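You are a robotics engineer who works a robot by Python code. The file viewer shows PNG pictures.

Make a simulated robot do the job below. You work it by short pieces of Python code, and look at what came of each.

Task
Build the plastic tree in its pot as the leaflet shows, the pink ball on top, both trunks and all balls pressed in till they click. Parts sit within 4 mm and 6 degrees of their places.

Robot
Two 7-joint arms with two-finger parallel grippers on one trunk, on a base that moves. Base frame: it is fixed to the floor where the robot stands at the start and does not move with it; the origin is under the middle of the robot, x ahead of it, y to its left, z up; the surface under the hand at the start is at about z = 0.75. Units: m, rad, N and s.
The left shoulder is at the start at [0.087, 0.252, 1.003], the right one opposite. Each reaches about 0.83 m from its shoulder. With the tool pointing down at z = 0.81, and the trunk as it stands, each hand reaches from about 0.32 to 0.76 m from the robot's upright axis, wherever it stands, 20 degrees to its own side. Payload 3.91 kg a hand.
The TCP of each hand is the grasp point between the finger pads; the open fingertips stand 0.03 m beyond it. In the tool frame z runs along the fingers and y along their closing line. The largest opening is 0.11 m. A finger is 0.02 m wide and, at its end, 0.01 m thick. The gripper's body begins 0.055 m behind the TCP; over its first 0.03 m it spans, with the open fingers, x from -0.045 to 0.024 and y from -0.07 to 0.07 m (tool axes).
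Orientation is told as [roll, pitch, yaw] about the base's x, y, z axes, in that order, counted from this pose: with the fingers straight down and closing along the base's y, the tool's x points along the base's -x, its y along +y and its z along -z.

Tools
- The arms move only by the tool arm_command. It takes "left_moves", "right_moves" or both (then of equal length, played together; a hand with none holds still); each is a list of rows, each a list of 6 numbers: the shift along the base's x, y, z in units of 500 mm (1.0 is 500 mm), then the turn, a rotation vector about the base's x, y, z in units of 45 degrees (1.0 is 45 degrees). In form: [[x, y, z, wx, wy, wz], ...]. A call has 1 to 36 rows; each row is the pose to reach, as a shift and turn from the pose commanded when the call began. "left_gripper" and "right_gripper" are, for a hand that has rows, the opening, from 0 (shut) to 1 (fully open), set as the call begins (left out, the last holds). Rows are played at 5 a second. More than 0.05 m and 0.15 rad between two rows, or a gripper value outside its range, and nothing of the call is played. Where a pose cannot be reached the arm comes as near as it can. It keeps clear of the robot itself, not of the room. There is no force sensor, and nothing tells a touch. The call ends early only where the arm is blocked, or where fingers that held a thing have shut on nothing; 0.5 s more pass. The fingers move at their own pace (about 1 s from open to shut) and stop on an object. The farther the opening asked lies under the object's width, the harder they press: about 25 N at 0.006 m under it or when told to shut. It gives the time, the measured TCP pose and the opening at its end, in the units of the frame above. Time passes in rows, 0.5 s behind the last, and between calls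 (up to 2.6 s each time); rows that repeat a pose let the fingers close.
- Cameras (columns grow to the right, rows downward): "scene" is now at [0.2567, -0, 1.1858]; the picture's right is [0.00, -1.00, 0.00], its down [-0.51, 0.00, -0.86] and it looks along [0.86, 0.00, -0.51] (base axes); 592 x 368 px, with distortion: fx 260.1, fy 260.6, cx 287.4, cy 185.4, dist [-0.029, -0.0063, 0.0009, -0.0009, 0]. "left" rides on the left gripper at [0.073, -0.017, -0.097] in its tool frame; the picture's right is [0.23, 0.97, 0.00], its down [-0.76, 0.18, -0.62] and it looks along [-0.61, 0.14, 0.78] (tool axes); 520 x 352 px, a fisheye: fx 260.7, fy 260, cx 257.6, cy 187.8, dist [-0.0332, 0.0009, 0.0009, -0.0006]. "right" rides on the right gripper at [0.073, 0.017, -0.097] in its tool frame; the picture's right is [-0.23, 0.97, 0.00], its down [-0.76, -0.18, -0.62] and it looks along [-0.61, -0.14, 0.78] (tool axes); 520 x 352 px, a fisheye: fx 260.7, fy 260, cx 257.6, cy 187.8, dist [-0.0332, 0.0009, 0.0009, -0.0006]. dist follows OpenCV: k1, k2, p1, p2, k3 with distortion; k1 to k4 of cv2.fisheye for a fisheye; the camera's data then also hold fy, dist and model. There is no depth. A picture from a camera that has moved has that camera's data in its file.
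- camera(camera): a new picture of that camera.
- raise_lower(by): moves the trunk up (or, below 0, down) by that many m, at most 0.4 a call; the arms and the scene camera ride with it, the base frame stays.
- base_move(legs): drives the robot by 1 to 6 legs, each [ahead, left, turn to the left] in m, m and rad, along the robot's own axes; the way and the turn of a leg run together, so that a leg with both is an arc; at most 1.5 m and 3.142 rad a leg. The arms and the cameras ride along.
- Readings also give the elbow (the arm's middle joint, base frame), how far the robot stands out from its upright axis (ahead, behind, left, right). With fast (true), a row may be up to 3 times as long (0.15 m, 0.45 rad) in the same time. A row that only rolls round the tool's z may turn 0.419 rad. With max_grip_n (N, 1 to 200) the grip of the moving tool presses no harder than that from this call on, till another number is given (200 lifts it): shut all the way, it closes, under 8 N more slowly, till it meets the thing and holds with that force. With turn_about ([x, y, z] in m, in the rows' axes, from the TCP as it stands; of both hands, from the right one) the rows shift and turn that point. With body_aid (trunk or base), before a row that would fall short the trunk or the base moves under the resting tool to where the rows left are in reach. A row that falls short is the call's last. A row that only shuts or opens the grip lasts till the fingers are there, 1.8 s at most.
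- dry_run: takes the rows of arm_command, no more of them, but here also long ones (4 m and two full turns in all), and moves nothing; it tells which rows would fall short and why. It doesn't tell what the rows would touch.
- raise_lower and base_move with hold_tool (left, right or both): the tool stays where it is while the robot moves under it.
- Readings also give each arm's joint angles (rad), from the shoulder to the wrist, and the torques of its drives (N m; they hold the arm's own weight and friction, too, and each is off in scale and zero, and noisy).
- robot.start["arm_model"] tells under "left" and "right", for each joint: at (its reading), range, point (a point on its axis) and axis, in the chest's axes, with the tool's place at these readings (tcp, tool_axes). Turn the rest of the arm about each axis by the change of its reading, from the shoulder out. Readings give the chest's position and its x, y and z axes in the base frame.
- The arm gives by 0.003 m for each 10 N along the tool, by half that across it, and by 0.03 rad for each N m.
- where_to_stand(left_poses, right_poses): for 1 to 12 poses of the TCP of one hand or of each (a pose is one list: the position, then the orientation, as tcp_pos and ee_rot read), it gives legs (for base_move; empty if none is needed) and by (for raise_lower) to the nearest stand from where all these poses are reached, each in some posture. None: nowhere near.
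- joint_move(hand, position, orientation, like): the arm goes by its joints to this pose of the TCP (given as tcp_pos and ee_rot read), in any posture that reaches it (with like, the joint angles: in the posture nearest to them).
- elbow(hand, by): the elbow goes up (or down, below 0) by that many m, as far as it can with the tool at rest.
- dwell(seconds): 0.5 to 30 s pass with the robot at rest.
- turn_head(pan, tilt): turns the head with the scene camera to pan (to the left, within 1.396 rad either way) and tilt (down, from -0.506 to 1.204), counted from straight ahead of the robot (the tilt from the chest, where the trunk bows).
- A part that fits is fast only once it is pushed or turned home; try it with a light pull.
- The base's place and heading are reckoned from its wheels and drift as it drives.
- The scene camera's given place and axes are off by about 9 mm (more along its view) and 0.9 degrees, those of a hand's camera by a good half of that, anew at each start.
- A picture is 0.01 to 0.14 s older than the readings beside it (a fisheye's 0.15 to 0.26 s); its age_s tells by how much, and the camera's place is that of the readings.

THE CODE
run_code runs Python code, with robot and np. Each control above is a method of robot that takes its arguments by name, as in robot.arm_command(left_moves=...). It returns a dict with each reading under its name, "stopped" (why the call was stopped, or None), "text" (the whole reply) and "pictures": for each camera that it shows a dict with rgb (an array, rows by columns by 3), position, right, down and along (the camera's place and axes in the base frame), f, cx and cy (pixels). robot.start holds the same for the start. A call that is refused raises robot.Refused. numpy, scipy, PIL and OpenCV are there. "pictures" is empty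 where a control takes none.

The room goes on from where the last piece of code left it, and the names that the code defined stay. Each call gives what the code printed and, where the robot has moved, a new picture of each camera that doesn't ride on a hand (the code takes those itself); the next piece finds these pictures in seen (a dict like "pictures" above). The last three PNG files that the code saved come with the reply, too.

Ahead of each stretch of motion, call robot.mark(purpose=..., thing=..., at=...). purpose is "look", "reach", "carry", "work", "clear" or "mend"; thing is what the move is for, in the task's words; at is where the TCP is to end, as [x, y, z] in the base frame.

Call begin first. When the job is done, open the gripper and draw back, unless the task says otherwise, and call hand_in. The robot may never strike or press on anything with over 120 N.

Request:
begin()

```text
The code runs in /workdir/runs/start0.
time: 0.0
left_tcp_pos: [0.527, 0.2567, 1.0457]
left_ee_rot: [0.0, 0.0, 0.0]
left_width: 0.1102
left_joint angles: [2.532, 0.742, -1.354, 1.557, 1.84, -2.011, 0.904]
left_joint torques: [16.19, -1.11, 6.93, -1.23, 0.12, -0.01, 0.04]
left_elbow: [0.335, 0.4544, 1.0982]
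right_tcp_pos: [0.3459, -0.1166, 1.0636]
right_ee_rot: [0.0, -0.002, 0.001]
right_width: 0.1098
right_joint angles: [2.491, 0.497, -1.03, 2.049, -0.97, 2.011, -1.377]
right_joint torques: [11.83, 0.84, 6.21, -2.77, 0.39, -0.07, -0.05]
right_elbow: [0.3749, -0.3885, 1.11]
trunk travel left (down, up): [-0.262, 0.252]
robot x, y, heading: [0.0025, -0.0016, 0.001]
stands out: [0.58, 0.32, 0.529, 0.462]
chest position: [0.0698, 0.0002, 1.0152]
chest axes: [[0.8135, 0.0, -0.5815], [0.0, 1.0, 0.0], [0.5815, 0.0, 0.8135]]
head pan, tilt: [0.0, 0.531]
at 0 s; pictures: scene
```

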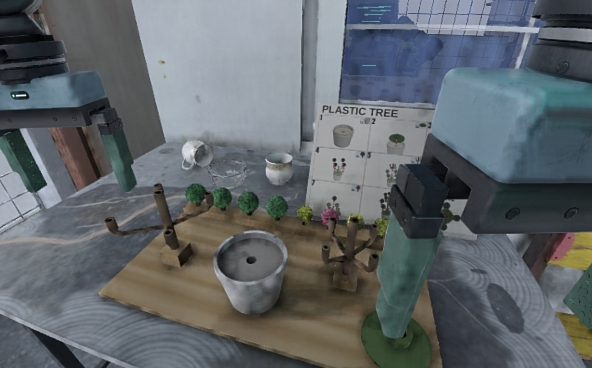

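```python
from PIL import Image
import cv2, json
print(robot.start.keys())
print(robot.start['arm_model'])
def save(p,name,scale=2,crop=None):
    im=Image.fromarray(p['rgb'])
    if crop: im=im.crop(crop)
    im=im.resize((int(im.width*scale),int(im.height*scale)),Image.LANCZOS)
    im.save(name)
P={}
for c in ['scene','left','right']:
    r=robot.camera(camera=c)
    p=r['pictures'][c]
    P[c]=p
    print({k:v for k,v in p.items() if k!='rgb'})
    save(p,c+'.png',2.5)
```

```text
dict_keys(['stopped', 'text', 'time', 'left_tcp_pos', 'left_ee_rot', 'left_width', 'left_joint angles', 'left_joint torques', 'left_elbow', 'right_tcp_pos', 'right_ee_rot', 'right_width', 'right_joint angles', 'right_joint torques', 'right_elbow', 'trunk travel left (down, up)', 'robot x, y, heading', 'stands out', 'chest position', 'chest axes', 'head pan, tilt', 'pictures', 'arm_model'])
{'left': {'at': [2.5316, 0.74176, -1.35507, 1.55753, 1.8401, -2.0101, 0.90443], 'range': [[-1.15192, 2.96706], [-0.40143, 2.56563], [-2.56563, 2.56563], [0.03491, 2.51327], [-2.86234, 2.86234], [-2.00713, 2.00713], [-3.00197, 3.00197]], 'point': [[0.02, 0.182, 0.0], [0.02, 0.252, 0.0], [0.0622, 0.3194, 0.0603], [0.1666, 0.4552, 0.221], [0.1997, 0.4059, 0.3049], [0.2432, 0.2573, 0.4452], [0.2751, 0.2573, 0.4004]], 'axis': [[0.0, -1.0, 0.0], [-0.8197, 0.0, 0.5728], [-0.4224, -0.6756, -0.6044], [0.8835, -0.1578, -0.441], [-0.2081, 0.7112, -0.6714], [-0.6395, -0.6183, -0.4568], [-0.5813, 0.0001, 0.8137]], 'slides': [False, False, False, False, False, False, False], 'tcp': [0.3536, 0.2572, 0.2906], 'tool_axes': [[-0.8137, -0.0003, -0.5813], [-0.0001, 1.0, -0.0003], [0.5813, -0.0001, -0.8137]]}, 'right': {'at': [2.49076, 0.49812, -1.02957, 2.04989, -0.97023, 2.00992, -1.37741], 'range': [[-1.15192, 2.96706], [-0.40143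, 2.56563], [-2.56563, 2.56563], [0.03491, 2.51327], [-2.86234, 2.86234], [-2.00713, 2.00713], [-3.00197, 3.00197]], 'point': [[0.02, -0.182, 0.0], [0.02, -0.252, 0.0], [0.0731, -0.2997, 0.0698], [0.1923, -0.3884, 0.2517], [0.166, -0.3034, 0.3031], [0.0847, -0.1178, 0.3541], [0.1168, -0.1178, 0.3094]], 'axis': [[0.0, -1.0, 0.0], [0.7956, 0.0, -0.6058], [0.5322, -0.4778, 0.6989], [-0.831, -0.4525, 0.3234], [-0.3888, 0.8884, 0.2439], [-0.7977, -0.1922, -0.5716], [0.5825, -0.0005, -0.8128]], 'slides': [False, False, False, False, False, False, False], 'tcp': [0.1954, -0.1179, 0.1997], 'tool_axes': [[-0.8128, 0.0, -0.5825], [0.0003, 1.0, -0.0004], [0.5825, -0.0005, -0.8128]]}}
{'position': array([ 0.2567, -0.    ,  1.1858]), 'right': array([ 0., -1.,  0.]), 'down': array([-0.5054,  0.    , -0.8629]), 'along': array([ 0.8629,  0.    , -0.5054]), 'f': 260.1, 'cx': 287.4, 'cy': 185.4, 'fy': 260.6, 'dist': array([-0.029 , -0.0063,  0.0009, -0.0009,  0.    ]), 'model': 'radial', 'age_s': 0.055}
{'position': array([0.4557, 0.2392, 1.1425]), 'right': array([-0.2264,  0.9741, -0.001 ]), 'down': array([0.7616, 0.1776, 0.6232]), 'along': array([ 0.6071,  0.1404, -0.7821]), 'f': 260.7, 'cx': 257.6, 'cy': 187.8, 'fy': 260.0, 'dist': array([-0.0332,  0.0009,  0.0009, -0.0006]), 'model': 'fisheye', 'age_s': 0.238}
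{'position': array([ 0.2706, -0.1013,  1.1611]), 'right': array([2.275e-01, 9.737e-01, 6.000e-04]), 'down': array([ 0.7615, -0.1783,  0.6232]), 'along': array([ 0.607 , -0.1412, -0.7821]), 'f': 260.7, 'cx': 257.6, 'cy': 187.8, 'fy': 260.0, 'dist': array([-0.0332,  0.0009,  0.0009, -0.0006]), 'model': 'fisheye', 'age_s': 0.184}
at 0 s; pictures: scene.png, left.png, right.png
```

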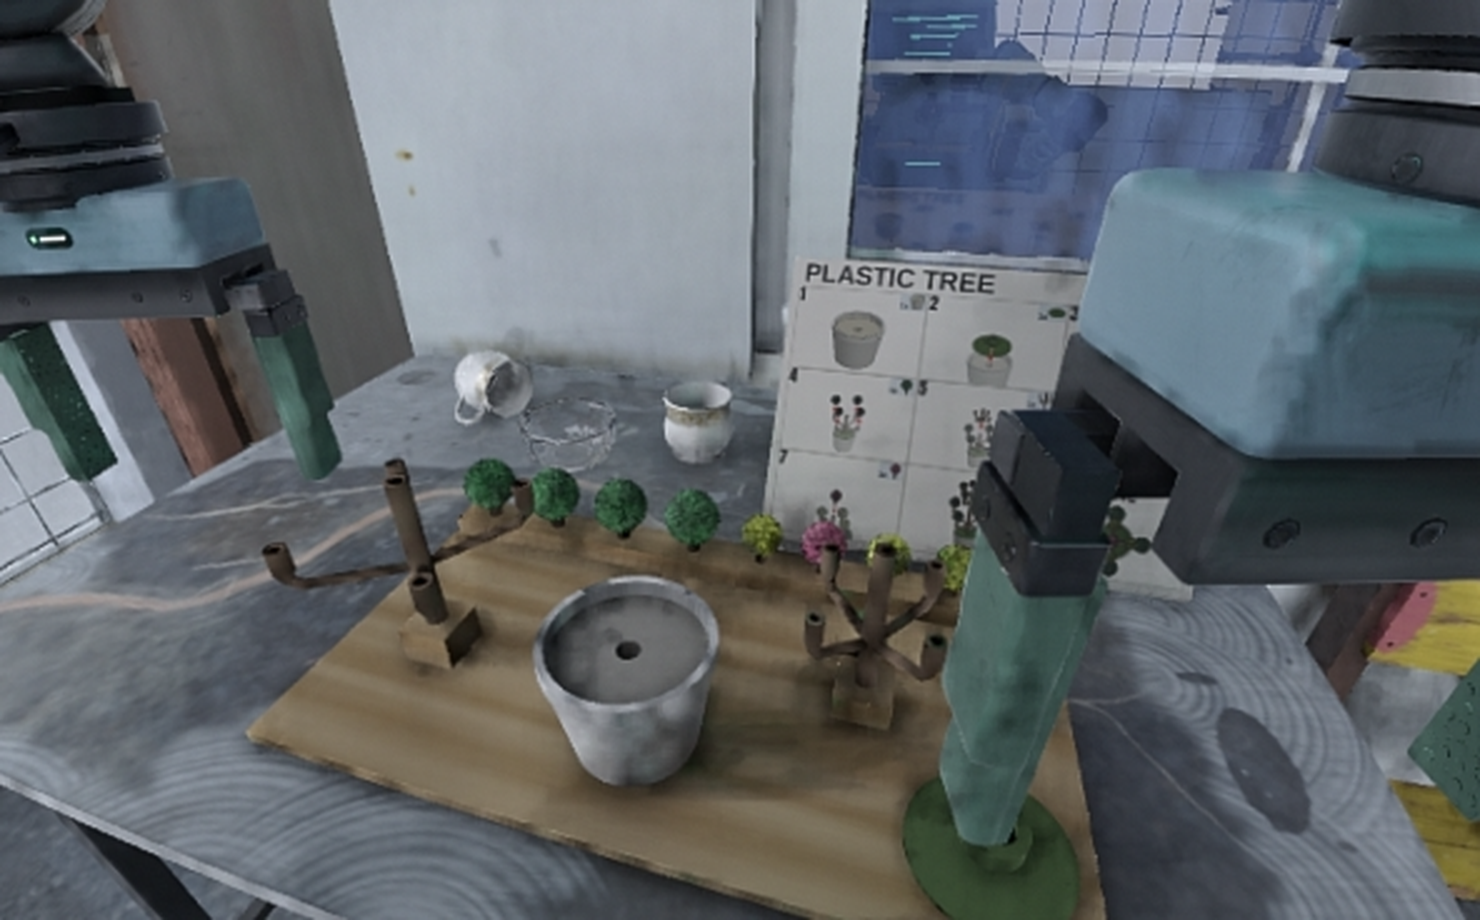

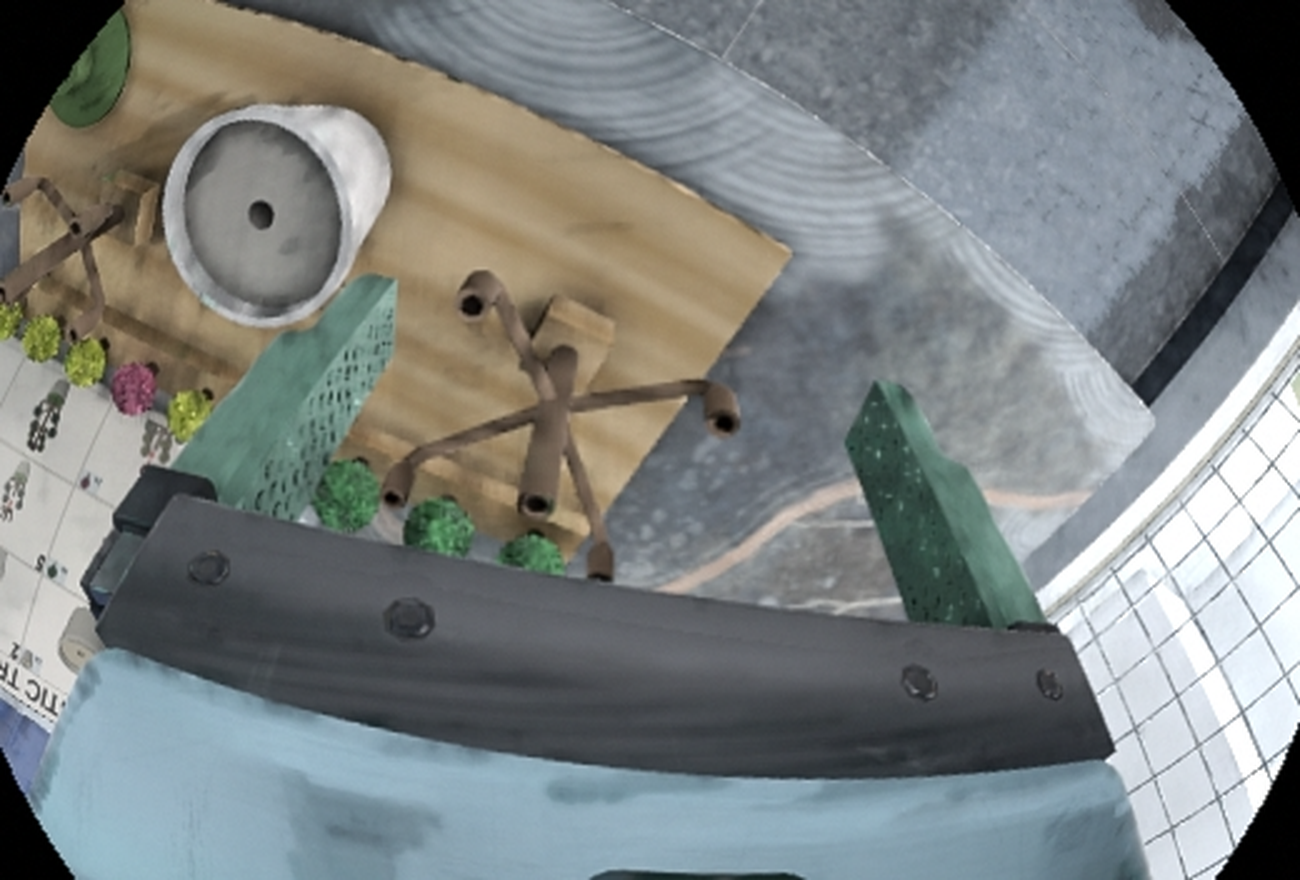

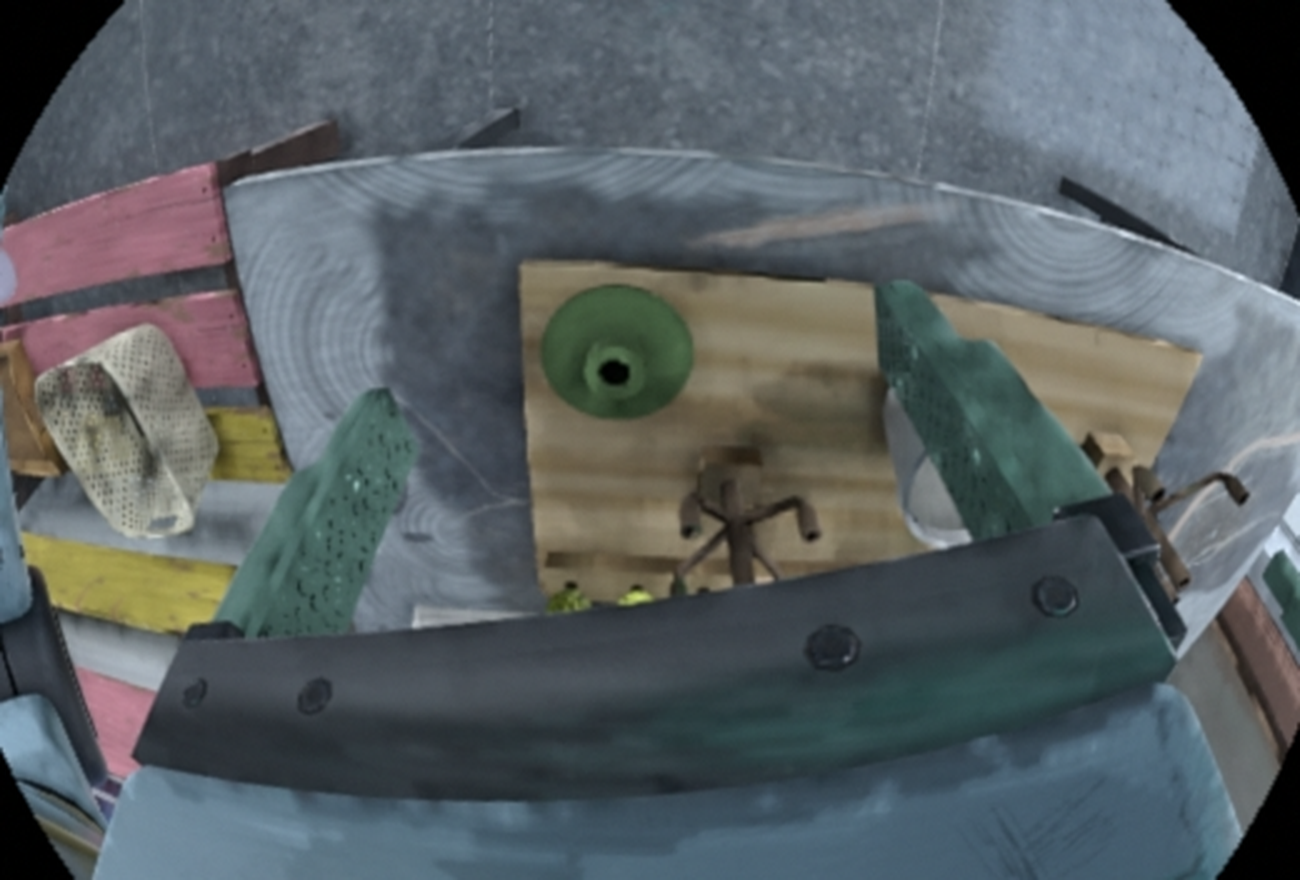

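```python
from scipy.spatial.transform import Rotation as Rot
from scipy.optimize import least_squares
import pickle
def Kof(p): return np.array([[p['f'],0,p['cx']],[0,p['fy'],p['cy']],[0,0,1.]])
def Rof(p):
    R=np.array([p['right'],p['down'],p['along']]).T
    u,s,vt=np.linalg.svd(R); return u@vt
def ray(p,uv):
    uv=np.array(uv,float).reshape(-1,1,2)
    if p['model']=='fisheye':
        x=(uv[:,0,0]-p['cx'])/p['f']; y=(uv[:,0,1]-p['cy'])/p['fy']
        td=np.hypot(x,y); th=td.copy(); k=p['dist']
        for i in range(20):
            th=td/(1+k[0]*th**2+k[1]*th**4+k[2]*th**6+k[3]*th**8)
        s=np.sin(th)/np.maximum(td,1e-9)
        d=np.stack([x*s,y*s,np.cos(th)],1)
    else:
        n=cv2.undistortPointsIter(uv,Kof(p),np.array(p['dist']),None,None,(3,50,1e-9))[:,0]
        d=np.c_[n,np.ones(len(n))]; d/=np.linalg.norm(d,axis=1)[:,None]
    return d@Rof(p).T
def proj(p,X):
    X=np.array(X,float).reshape(-1,3)
    c=(X-p['position'])@Rof(p)
    k=p['dist']
    if p['model']=='fisheye':
        r=np.hypot(c[:,0],c[:,1]); th=np.arctan2(r,c[:,2])
        td=th*(1+k[0]*th**2+k[1]*th**4+k[2]*th**6+k[3]*th**8)
        s=td/np.maximum(r,1e-12)
        return np.stack([p['f']*c[:,0]*s+p['cx'],p['fy']*c[:,1]*s+p['cy']],1)
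    x=c[:,0]/c[:,2]; y=c[:,1]/c[:,2]; r2=x*x+y*y
    rad=1+k[0]*r2+k[1]*r2**2+k[4]*r2**3
    xd=x*rad+2*k[2]*x*y+k[3]*(r2+2*x*x); yd=y*rad+k[2]*(r2+2*y*y)+2*k[3]*x*y
    return np.stack([p['f']*xd+p['cx'],p['fy']*yd+p['cy']],1)
def onz(p,uv,z):
    d=ray(p,uv); t=(z-p['position'][2])/d[:,2]
    return p['position']+d*t[:,None]
def tri(obs):
    A=np.zeros((3,3));b=np.zeros(3)
    for p,uv in obs:
        d=ray(p,uv)[0]; M=np.eye(3)-np.outer(d,d); A+=M; b+=M@p['position']
    X=np.linalg.solve(A,b)
    return X,[np.round(proj(p,X)[0]-uv,1) for p,uv in obs]
from PIL import ImageDraw
def zoom(p,name,box,scale=8,grid=10,pts=None,gamma=1.0):
    x0,y0,x1,y1=box
    a=p['rgb'] if isinstance(p,dict) else p
    a=(255*(np.clip(a,0,255)/255.)**gamma).astype(np.uint8)
    im=Image.fromarray(a).crop(box).resize(((x1-x0)*scale,(y1-y0)*scale),Image.BICUBIC)
    d=ImageDraw.Draw(im)
    if grid:
        for x in range((x0//grid+1)*grid,x1,grid):
            X=(x-x0+.5)*scale; d.line([(X,0),(X,8)],fill='yellow'); d.text((X+2,8),str(x),fill='yellow')
            for y in range((y0//grid+1)*grid,y1,grid):
                Y=(y-y0+.5)*scale; d.point([(X,Y),(X+1,Y),(X-1,Y),(X,Y+1),(X,Y-1)],fill='yellow')
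        for y in range((y0//grid+1)*grid,y1,grid):
            Y=(y-y0+.5)*scale; d.line([(0,Y),(8,Y)],fill='yellow'); d.text((10,Y-5),str(y),fill='yellow')
    if pts is not None:
        for u,v in pts:
            X=(u-x0+.5)*scale;Y=(v-y0+.5)*scale
            d.ellipse([X-1.2,Y-1.2,X+1.2,Y+1.2],fill='red')
    im.save(name)
def shot(c,n=6):
    ps=[robot.camera(camera=c)['pictures'][c] for i in range(n)]
    p=dict(ps[-1]); p['rgb']=np.mean([q['rgb'].astype(float) for q in ps],0).round().astype(np.uint8)
    return p
np.set_printoptions(precision=4,suppress=True)
S0=shot('scene');L0=shot('left');R0=shot('right')
print(np.abs(S0['rgb'].astype(float)-P['scene']['rgb']).mean())
zoom(S0,'a.png',(300,95,460,245),8,grid=0)
zoom(S0,'b.png',(90,170,300,320),6)
zoom(S0,'c.png',(285,195,460,368),7)
print(robot.camera(camera='scene')['text'])
```

```text
0.6206576821386603
taken
at 0 s; pictures: a.png, b.png, c.png
```

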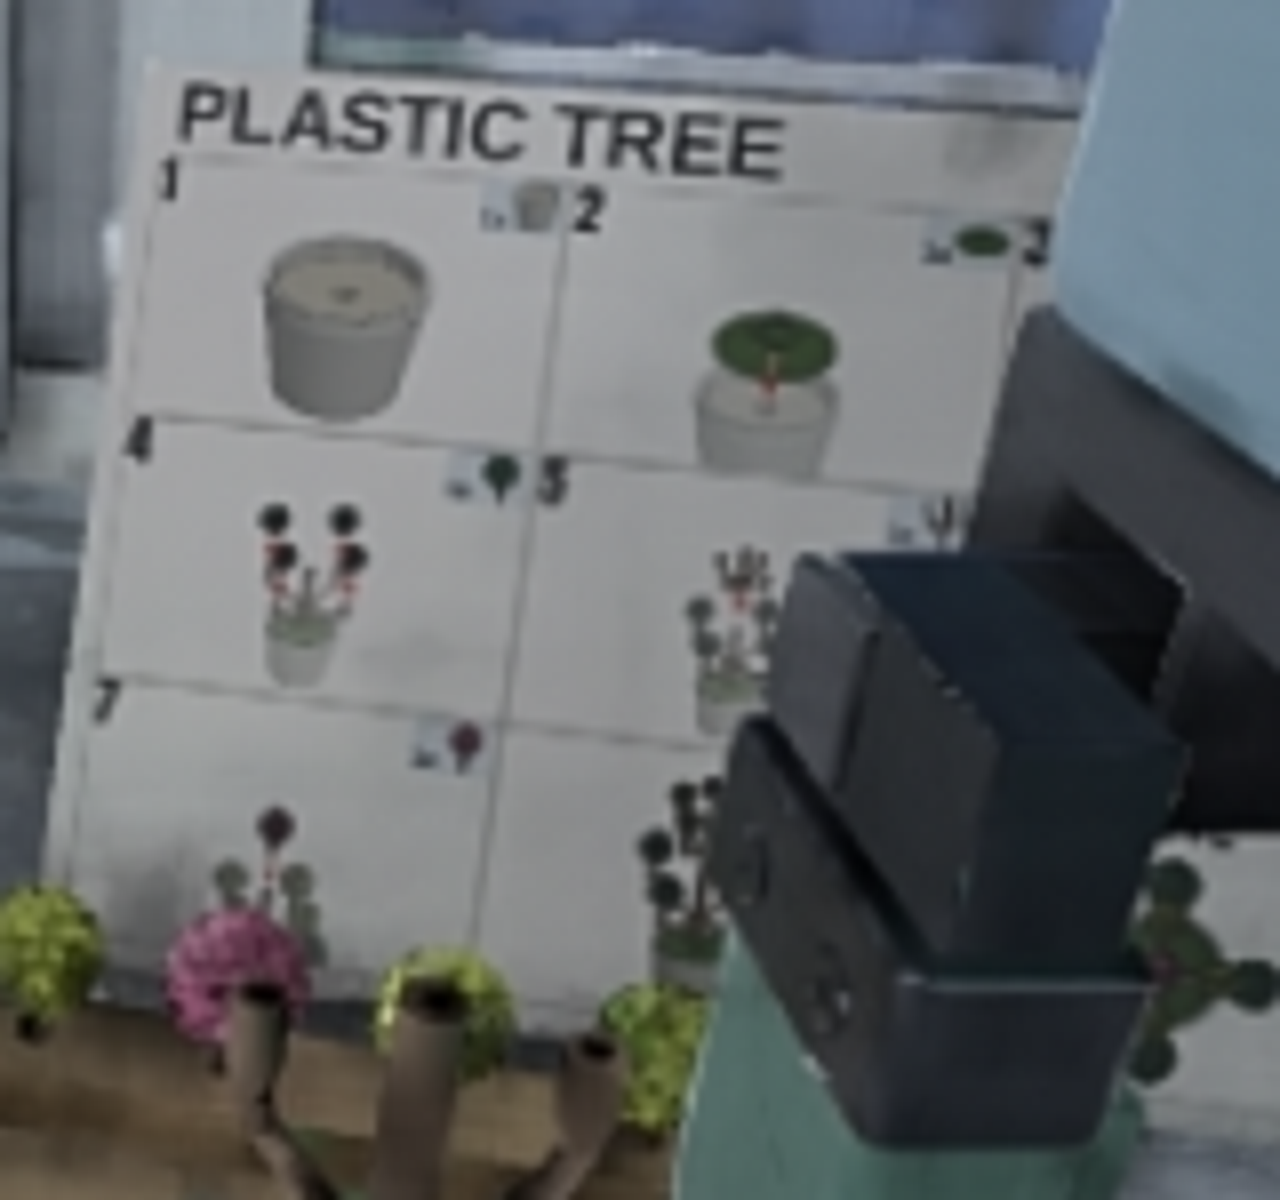

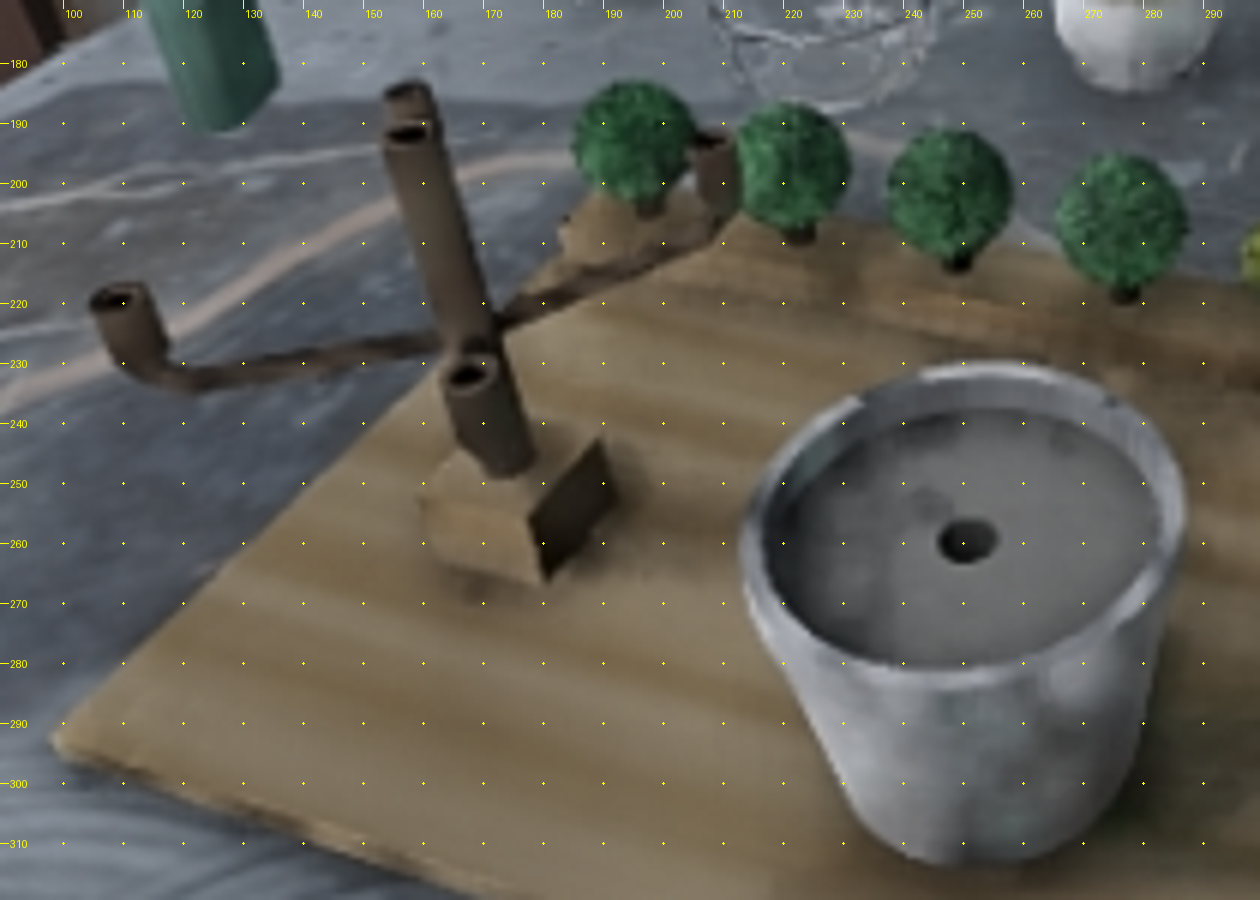

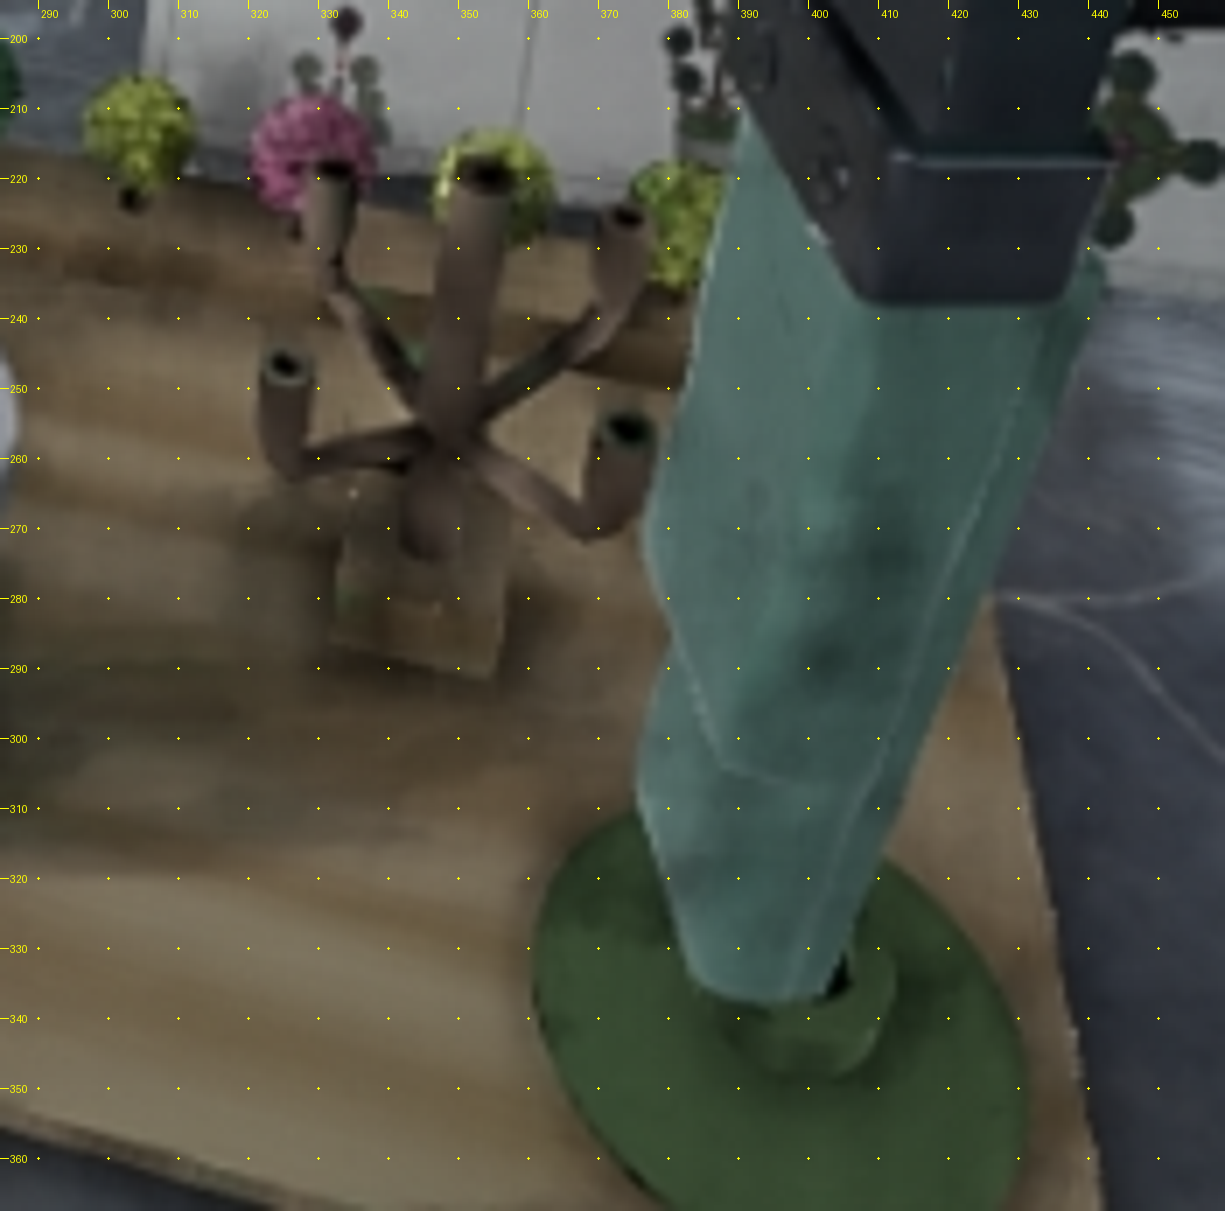

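```python
zoom(L0,'a.png',(160,90,320,245),8)
zoom(L0,'b.png',(0,20,170,200),7)
zoom(R0,'c.png',(195,95,350,250),8,gamma=0.8)
```

```text
at 0 s; pictures: a.png, b.png, c.png
```

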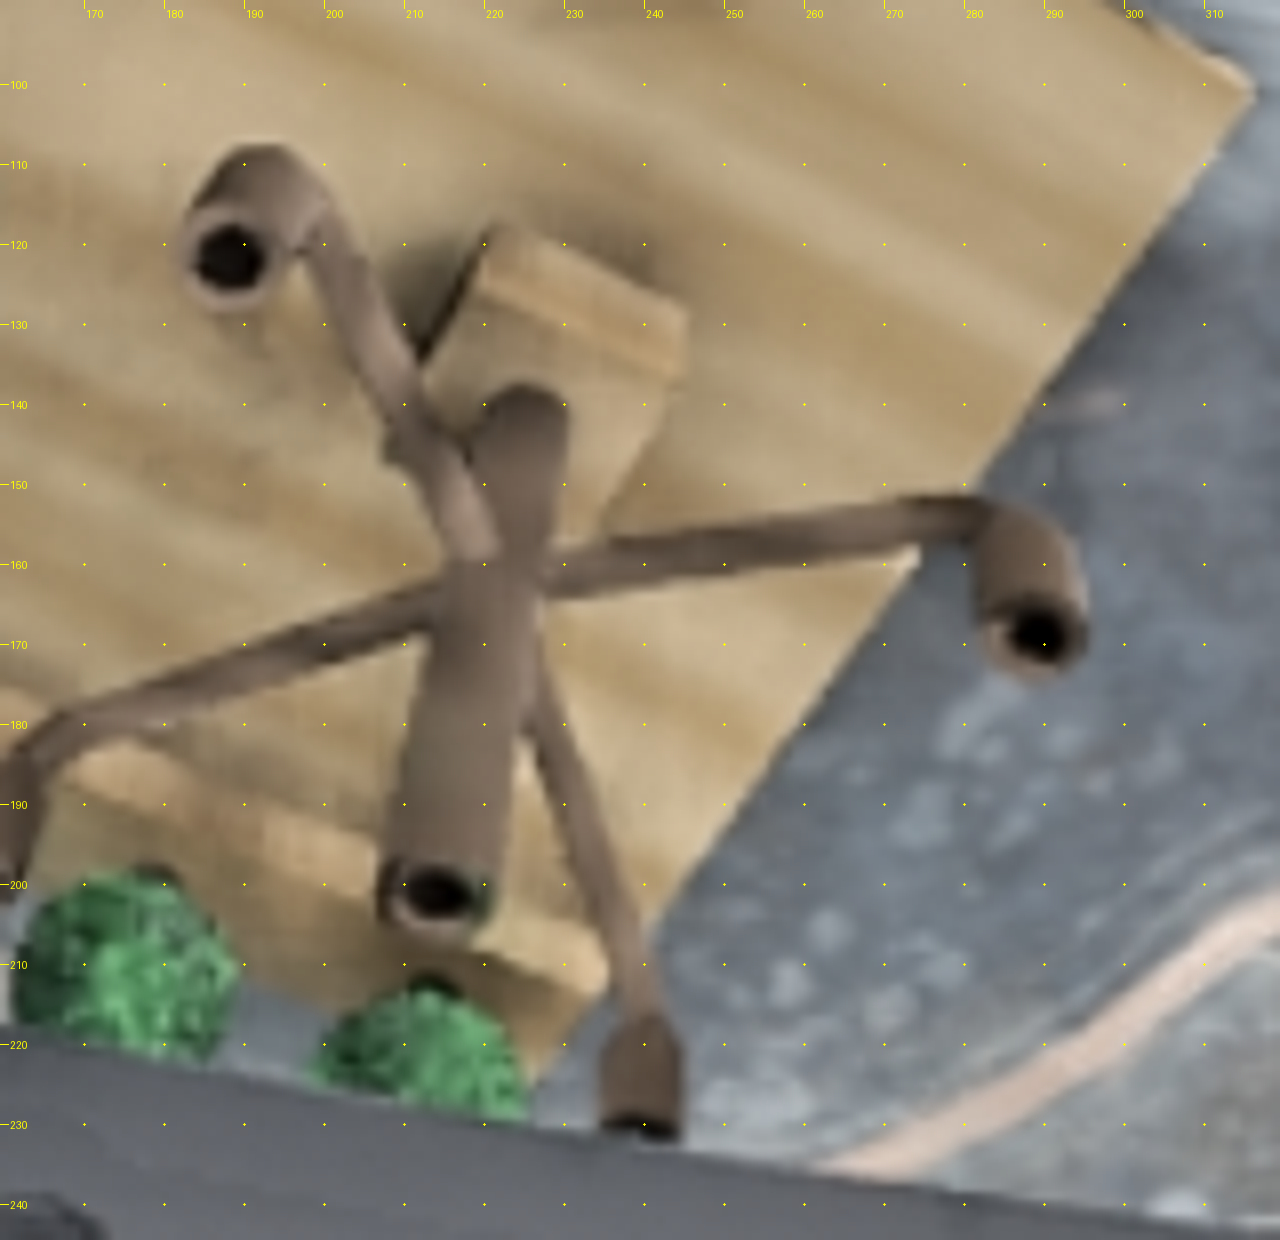

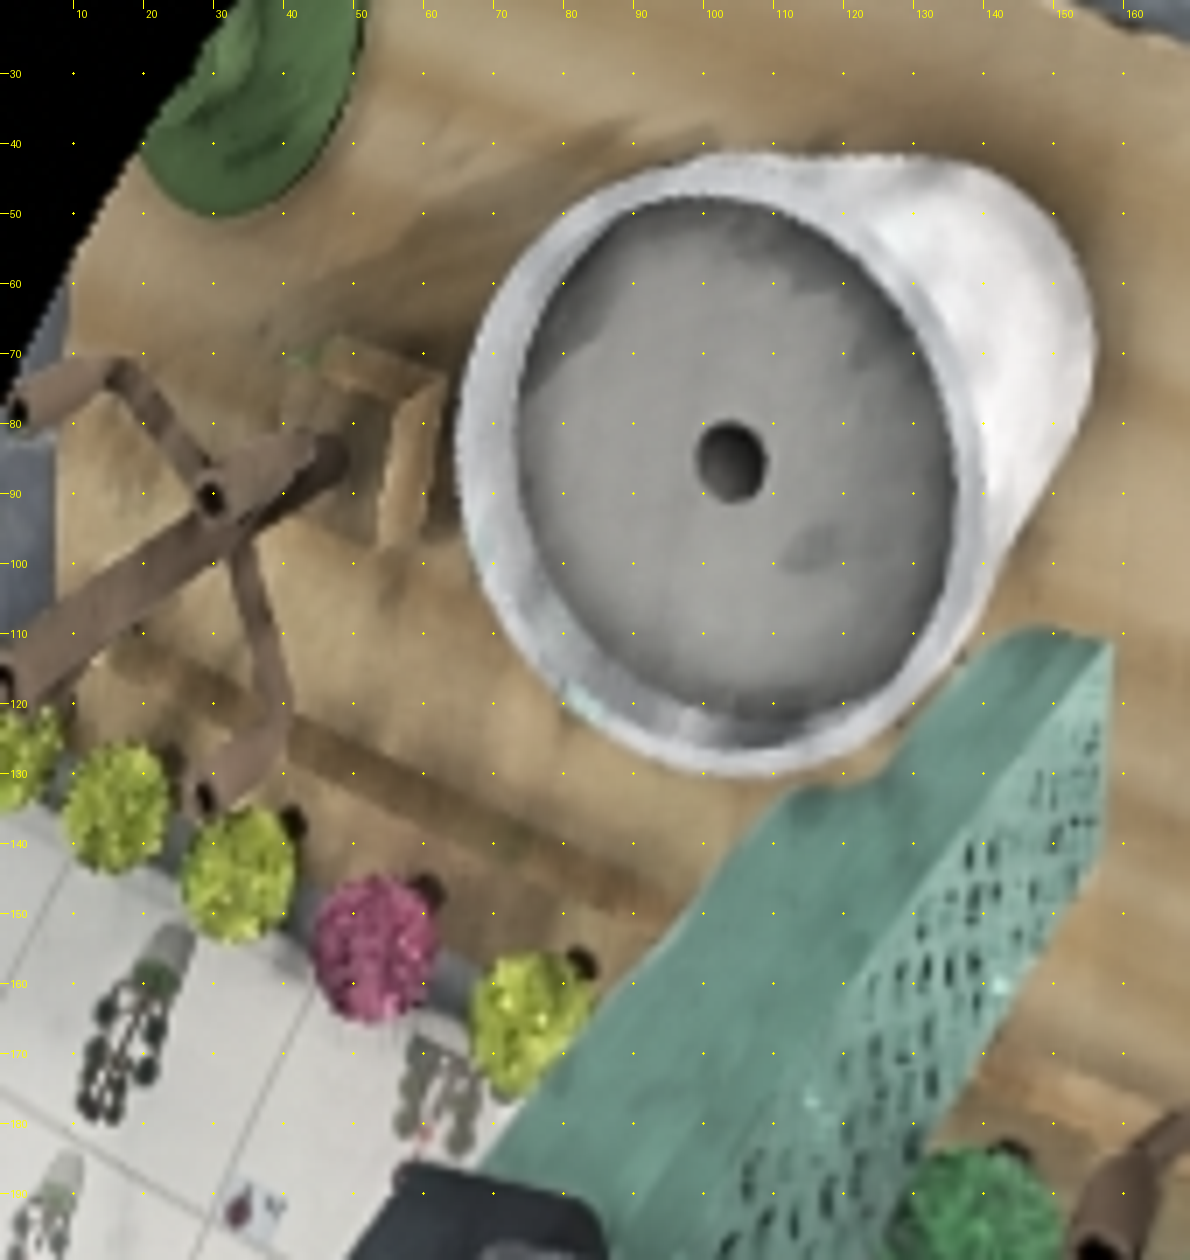

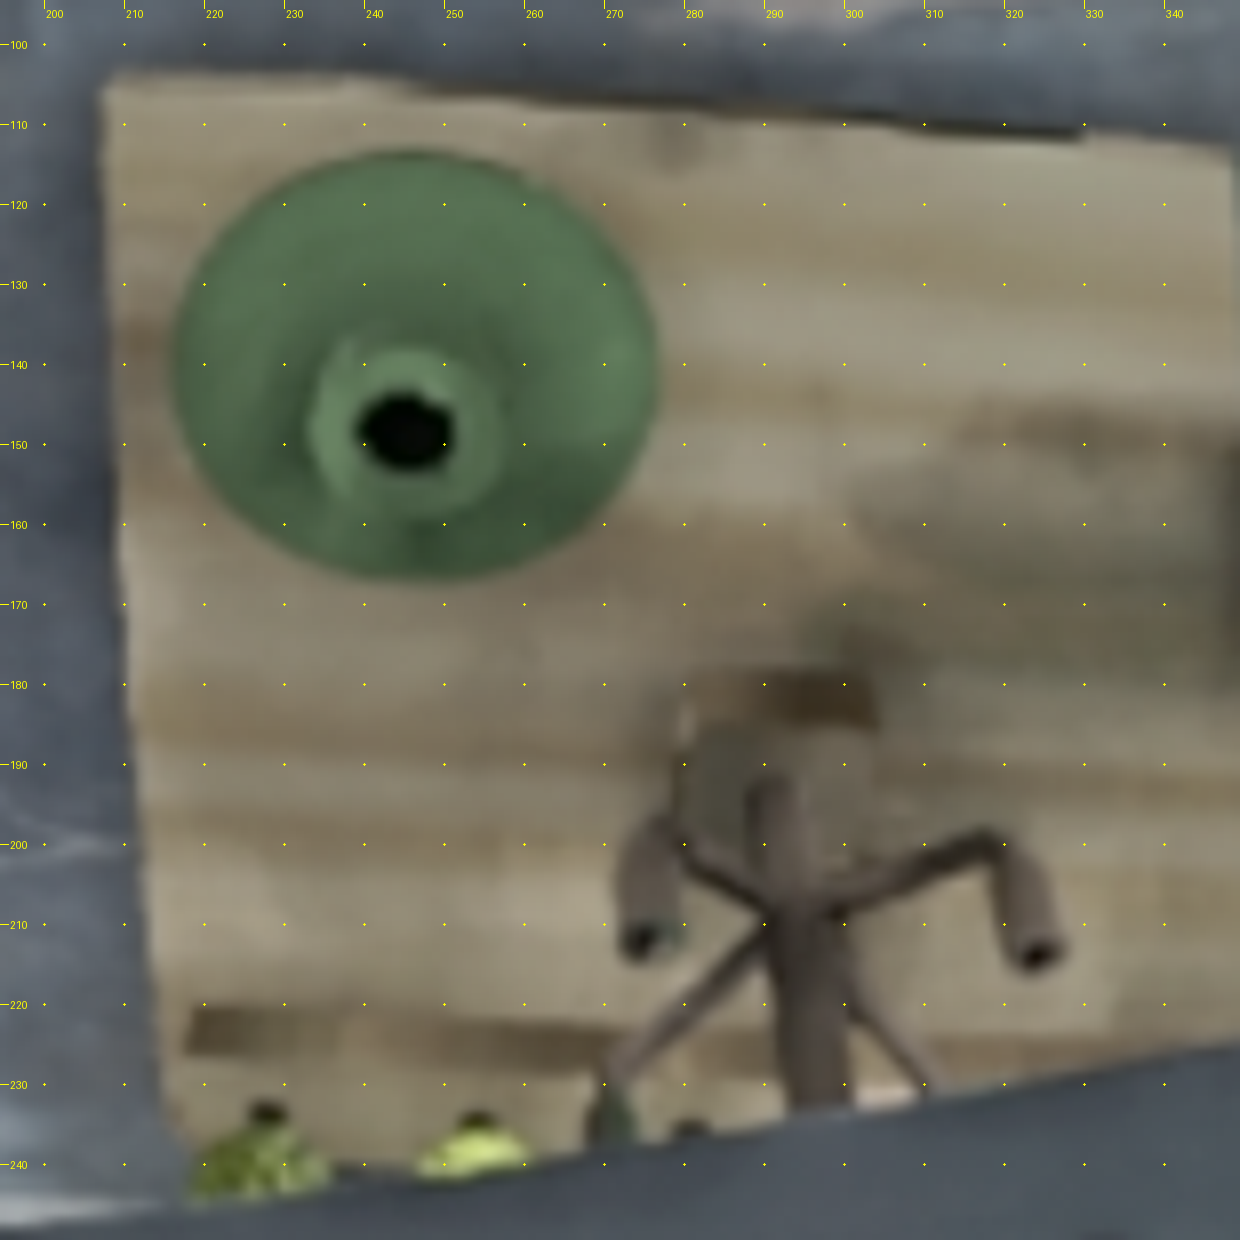

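```python
IM={'S0':S0,'L0':L0,'R0':R0}
OBS={
'pot':[('S0',(250.7,259.4)),('L0',(104.0,85.4))],
'Ltop':[('S0',(157.6,191.8)),('L0',(214.1,201.3))],
'La':[('S0',(167.5,231.9)),('L0',(188.1,121.7))],
'Lb':[('S0',(108.5,219.6)),('L0',(289.0,168.8))],
'Lc':[('S0',(207.7,192.8)),('L0',(156.3,198.6))],
'Ld':[('S0',(156.8,184.8)),('L0',(239.6,231.2))],
'bcorner':[('S0',(98.3,292.5)),('L0',(316.3,101.5)),('R0',(480,141))],
'blk1':[('S0',(180,266.5)),('L0',(221.5,117.5))],
'blk2':[('S0',(177.8,255.8)),('L0',(218.5,126.2))],
'Ua':[('S0',(325.0,246.5)),('L0',(29.6,90.6)),('R0',(324.2,213.8))],
'Ub':[('S0',(374.1,255.9)),('L0',(1.6,78.3)),('R0',(275,211.8))],
'Uc':[('S0',(332.2,218.6)),('L0',(28.9,133.7))],
'Utop':[('S0',(354.0,219.4)),('L0',(0,117))],
'y1':[('S0',(304.5,213.3)),('L0',(75.2,165.5))],
'pink':[('S0',(329.2,216.8)),('L0',(53.2,155.2))],
'y2':[('S0',(355.0,221.6)),('L0',(33.7,144.6))],
'y3':[('S0',(382.5,226.5)),('L0',(16.3,135))],
'g4':[('S0',(276.3,206.3)),('L0',(138.5,197.5))],
'g3':[('S0',(247.7,201.8)),('L0',(175,212))],
'disc':[('S0',(400.5,333.5)),('R0',(245.3,148.6))],
}
for k,o in OBS.items():
    X,e=tri([(IM[i],uv) for i,uv in o]); print(k,X,e)
print(onz(R0,[(215.7,140),(277,141),(246,113),(246,167.3)],0.76))
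print(onz(S0,[(361,335),(431,350)],0.76))
print(onz(S0,[(306,219),(476,240)],0.75))
```

```text
pot [0.5645 0.0634 0.8587] [array([-1.5,  2.5]), array([-2.4,  2.8])]
Ltop [0.6454 0.2332 0.9408] [array([-1.4,  2.1]), array([-2.5,  3.2])]
La [0.5724 0.1931 0.9121] [array([-1.6,  1.8]), array([-2.5,  2.6])]
Lb [0.6019 0.3055 0.9148] [array([-1.2,  1. ]), array([-1.6,  1.4])]
Lc [0.6865 0.1586 0.912 ] [array([-1.2,  2.4]), array([-2.2,  3.3])]
Ld [0.7156 0.2721 0.914 ] [array([-1.2,  1.9]), array([-2. ,  2.8])]
bcorner [0.5613 0.3536 0.7715] [array([-1.4,  2.8]), array([-0.5,  0.1]), array([0.2, 2. ])]
blk1 [0.6203 0.2184 0.7811] [array([-1.5,  1.6]), array([-1.9,  1.8])]
blk2 [0.6227 0.2177 0.8082] [array([-1.5,  1.6]), array([-2. ,  1.9])]
Ua [ 0.5665 -0.0617  0.8811] [array([0.4, 4.5]), array([-1.3,  2.3]), array([1.4, 2.1])]
Ub [ 0.5445 -0.136   0.8813] [array([0.7, 5.1]), array([-1.1,  1.8]), array([1.4, 2.8])]
Uc [ 0.639  -0.0812  0.8842] [array([-1.1,  3. ]), array([-2.1,  3.1])]
Utop [ 0.5927 -0.1074  0.9189] [array([-1.,  3.]), array([-2. ,  2.9])]
y1 [ 0.7331 -0.0367  0.8261] [array([-1. ,  2.7]), array([-1.9,  2.9])]
pink [ 0.7196 -0.0912  0.826 ] [array([-1. ,  2.9]), array([-2.,  3.])]
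y2 [ 0.7038 -0.146   0.8249] [array([-1. ,  2.9]), array([-1.9,  2.8])]
y3 [ 0.6884 -0.2021  0.8238] [array([-1. ,  2.9]), array([-1.8,  2.6])]
g4 [0.8915 0.0409 0.7241] [array([-2.5,  5. ]), array([-4.2,  5.5])]
g3 [0.9201 0.1321 0.7205] [array([-2.8,  5. ]), array([-4.5,  5.6])]
disc [ 0.4673 -0.1658  0.8089] [array([0.6, 2.6]), array([0.6, 2. ])]
[[ 0.4608 -0.2207  0.76  ]
 [ 0.4878 -0.1171  0.76  ]
 [ 0.4242 -0.1565  0.76  ]
 [ 0.5295 -0.1836  0.76  ]]
[[ 0.4974 -0.1214  0.76  ]
 [ 0.4712 -0.2269  0.76  ]]
[[ 0.8204 -0.0506  0.75  ]
 [ 0.734  -0.4682  0.75  ]]
at 0 s; pictures: none, as the robot has not moved
```

```python
RT0=np.diag([-1.,1,-1])
def Rtool(rpy): return Rot.from_euler('xyz',rpy).as_matrix()@RT0
def ori(tilt,yaw): return Rtool([0,-np.radians(tilt),np.radians(yaw)])
def rpy(R): return Rot.from_matrix(R@RT0).as_euler('xyz')
st=robot.start
LAST=dict(st)
CMD={h:[np.array(st[h+'_tcp_pos'],float),Rtool([0,0,0])] for h in ('left','right')}
def ws(h,poses):
    r=robot.where_to_stand(**{h+'_poses':[list(map(float,p))+list(map(float,rpy(R))) for p,R in poses]})
    return r['text']
print('disc',ws('right',[((0.467,-0.166,0.815),ori(0,10)),((0.565,0.063,0.90),ori(0,30))]))
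for t in (0,20,25,30,35):
    print(t,'Ltrunk',ws('left',[((0.645,0.233,0.93),ori(t,-15)),((0.565,0.063,1.06),ori(t,-40))]))
    print(t,'dark',ws('left',[((0.79,0.186,0.84),ori(t,-15)),((0.745,0.02,0.84),ori(t,-15)),((0.625,0.0,1.03),ori(t,-40)),((0.5,0.12,1.03),ori(t,-40))]))
    print(t,'light',ws('right',[((0.73,-0.037,0.84),ori(t,-15)),((0.67,-0.257,0.84),ori(t,-15)),((0.565,0.063,1.18),ori(t,40)),((0.60,0.10,1.14),ori(t,40))]))
```

```text
disc legs: [[0.0, 0.0, 0.262]]
by: 0.0
0 Ltrunk legs: [[0.075, 0.0, 0.0]]
by: 0.0
0 dark legs: [[0.15, 0.0, 0.0], [0.0, 0.0, -0.262]]
by: 0.0
0 light legs: [[0.15, 0.15, 0.0]]
by: 0.1
20 Ltrunk legs: []
by: 0.0
20 dark legs: [[0.15, 0.0, 0.0]]
by: 0.0
20 light legs: [[0.15, 0.0, 0.0]]
by: 0.1
25 Ltrunk legs: []
by: 0.0
25 dark legs: [[0.15, 0.0, 0.0]]
by: 0.0
25 light legs: [[0.075, 0.15, 0.0]]
by: 0.0
30 Ltrunk legs: []
by: 0.0
30 dark legs: [[0.15, 0.0, 0.0]]
by: 0.0
30 light legs: [[0.075, 0.075, 0.0]]
by: 0.0
35 Ltrunk legs: []
by: 0.0
35 dark legs: [[0.075, 0.0, 0.0]]
by: 0.0
35 light legs: [[0.075, 0.075, 0.0]]
by: 0.0
at 0 s; pictures: scene
```

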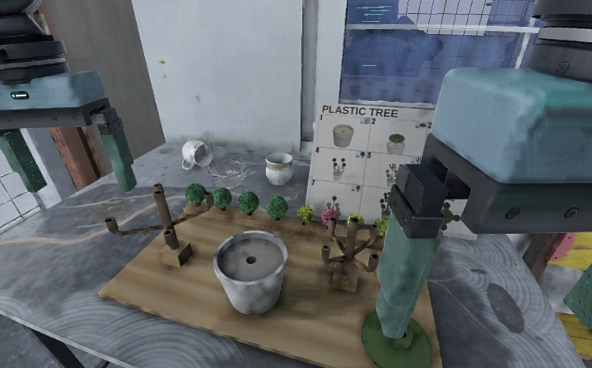

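```python
AM=st['arm_model']
def fk(h,q,all=False):
    m=AM[h]; R=np.eye(3); t=np.zeros(3); pts=[]
    for i in range(7):
        a=np.array(m['axis'][i]);p=np.array(m['point'][i])
        pts.append(R@p+t)
        Ri=Rot.from_rotvec(a/np.linalg.norm(a)*(q[i]-m['at'][i])).as_matrix()
        t=R@(p-Ri@p)+t; R=R@Ri
    out=(R@np.array(m['tcp'])+t, R@np.array(m['tool_axes']).T)
    return out+(np.array(pts),) if all else out
CH=(np.array(st['chest position']),np.array(st['chest axes']).T)
for h in ('left','right'):
    p,R=fk(h,st[h+'_joint angles']); print(CH[0]+CH[1]@p, (CH[1]@R).round(3))
def dr(h,poses):
    rows=[list((np.array(p)-CMD[h][0])/0.5)+list(Rot.from_matrix(R@CMD[h][1].T).as_rotvec()/(np.pi/4)) for p,R in poses]
    return robot.dry_run(**{h+'_moves':[[float(x) for x in r] for r in rows]})['text']
print(dr('right',[((0.467,-0.166,0.89),ori(0,10)),((0.467,-0.166,0.815),ori(0,10)),((0.467,-0.166,0.93),ori(0,10)),((0.565,0.063,0.93),ori(0,30)),((0.565,0.063,0.89),ori(0,30))]))
for t in (25,30,35,40):
    print(t,'g1',dr('left',[((0.79,0.186,0.84),ori(t,-10))]))
    print(t,'g4',dr('left',[((0.745,0.02,0.84),ori(t,-15))]))
    print(t,'y1',dr('right',[((0.73,-0.037,0.84),ori(t,0))]))
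    print(t,'top',dr('right',[((0.565,0.063,1.18),ori(t,40))]))
```

```text
[0.5264 0.2576 1.0465] [[-1. -0.  0.]
 [-0.  1. -0.]
 [-0. -0. -1.]]
[ 0.3449 -0.1176  1.0641] [[-1.     0.     0.001]
 [ 0.     1.    -0.002]
 [-0.001 -0.002 -1.   ]]
every row is in reach
25 g1 every row is in reach
25 g4 every row is in reach
25 y1 every row is in reach
25 top every row is in reach
30 g1 every row is in reach
30 g4 every row is in reach
30 y1 every row is in reach
30 top every row is in reach
35 g1 every row is in reach
35 g4 every row is in reach
35 y1 every row is in reach
35 top every row is in reach
40 g1 every row is in reach
40 g4 every row is in reach
40 y1 every row is in reach
40 top every row is in reach
at 0 s; pictures: scene
```

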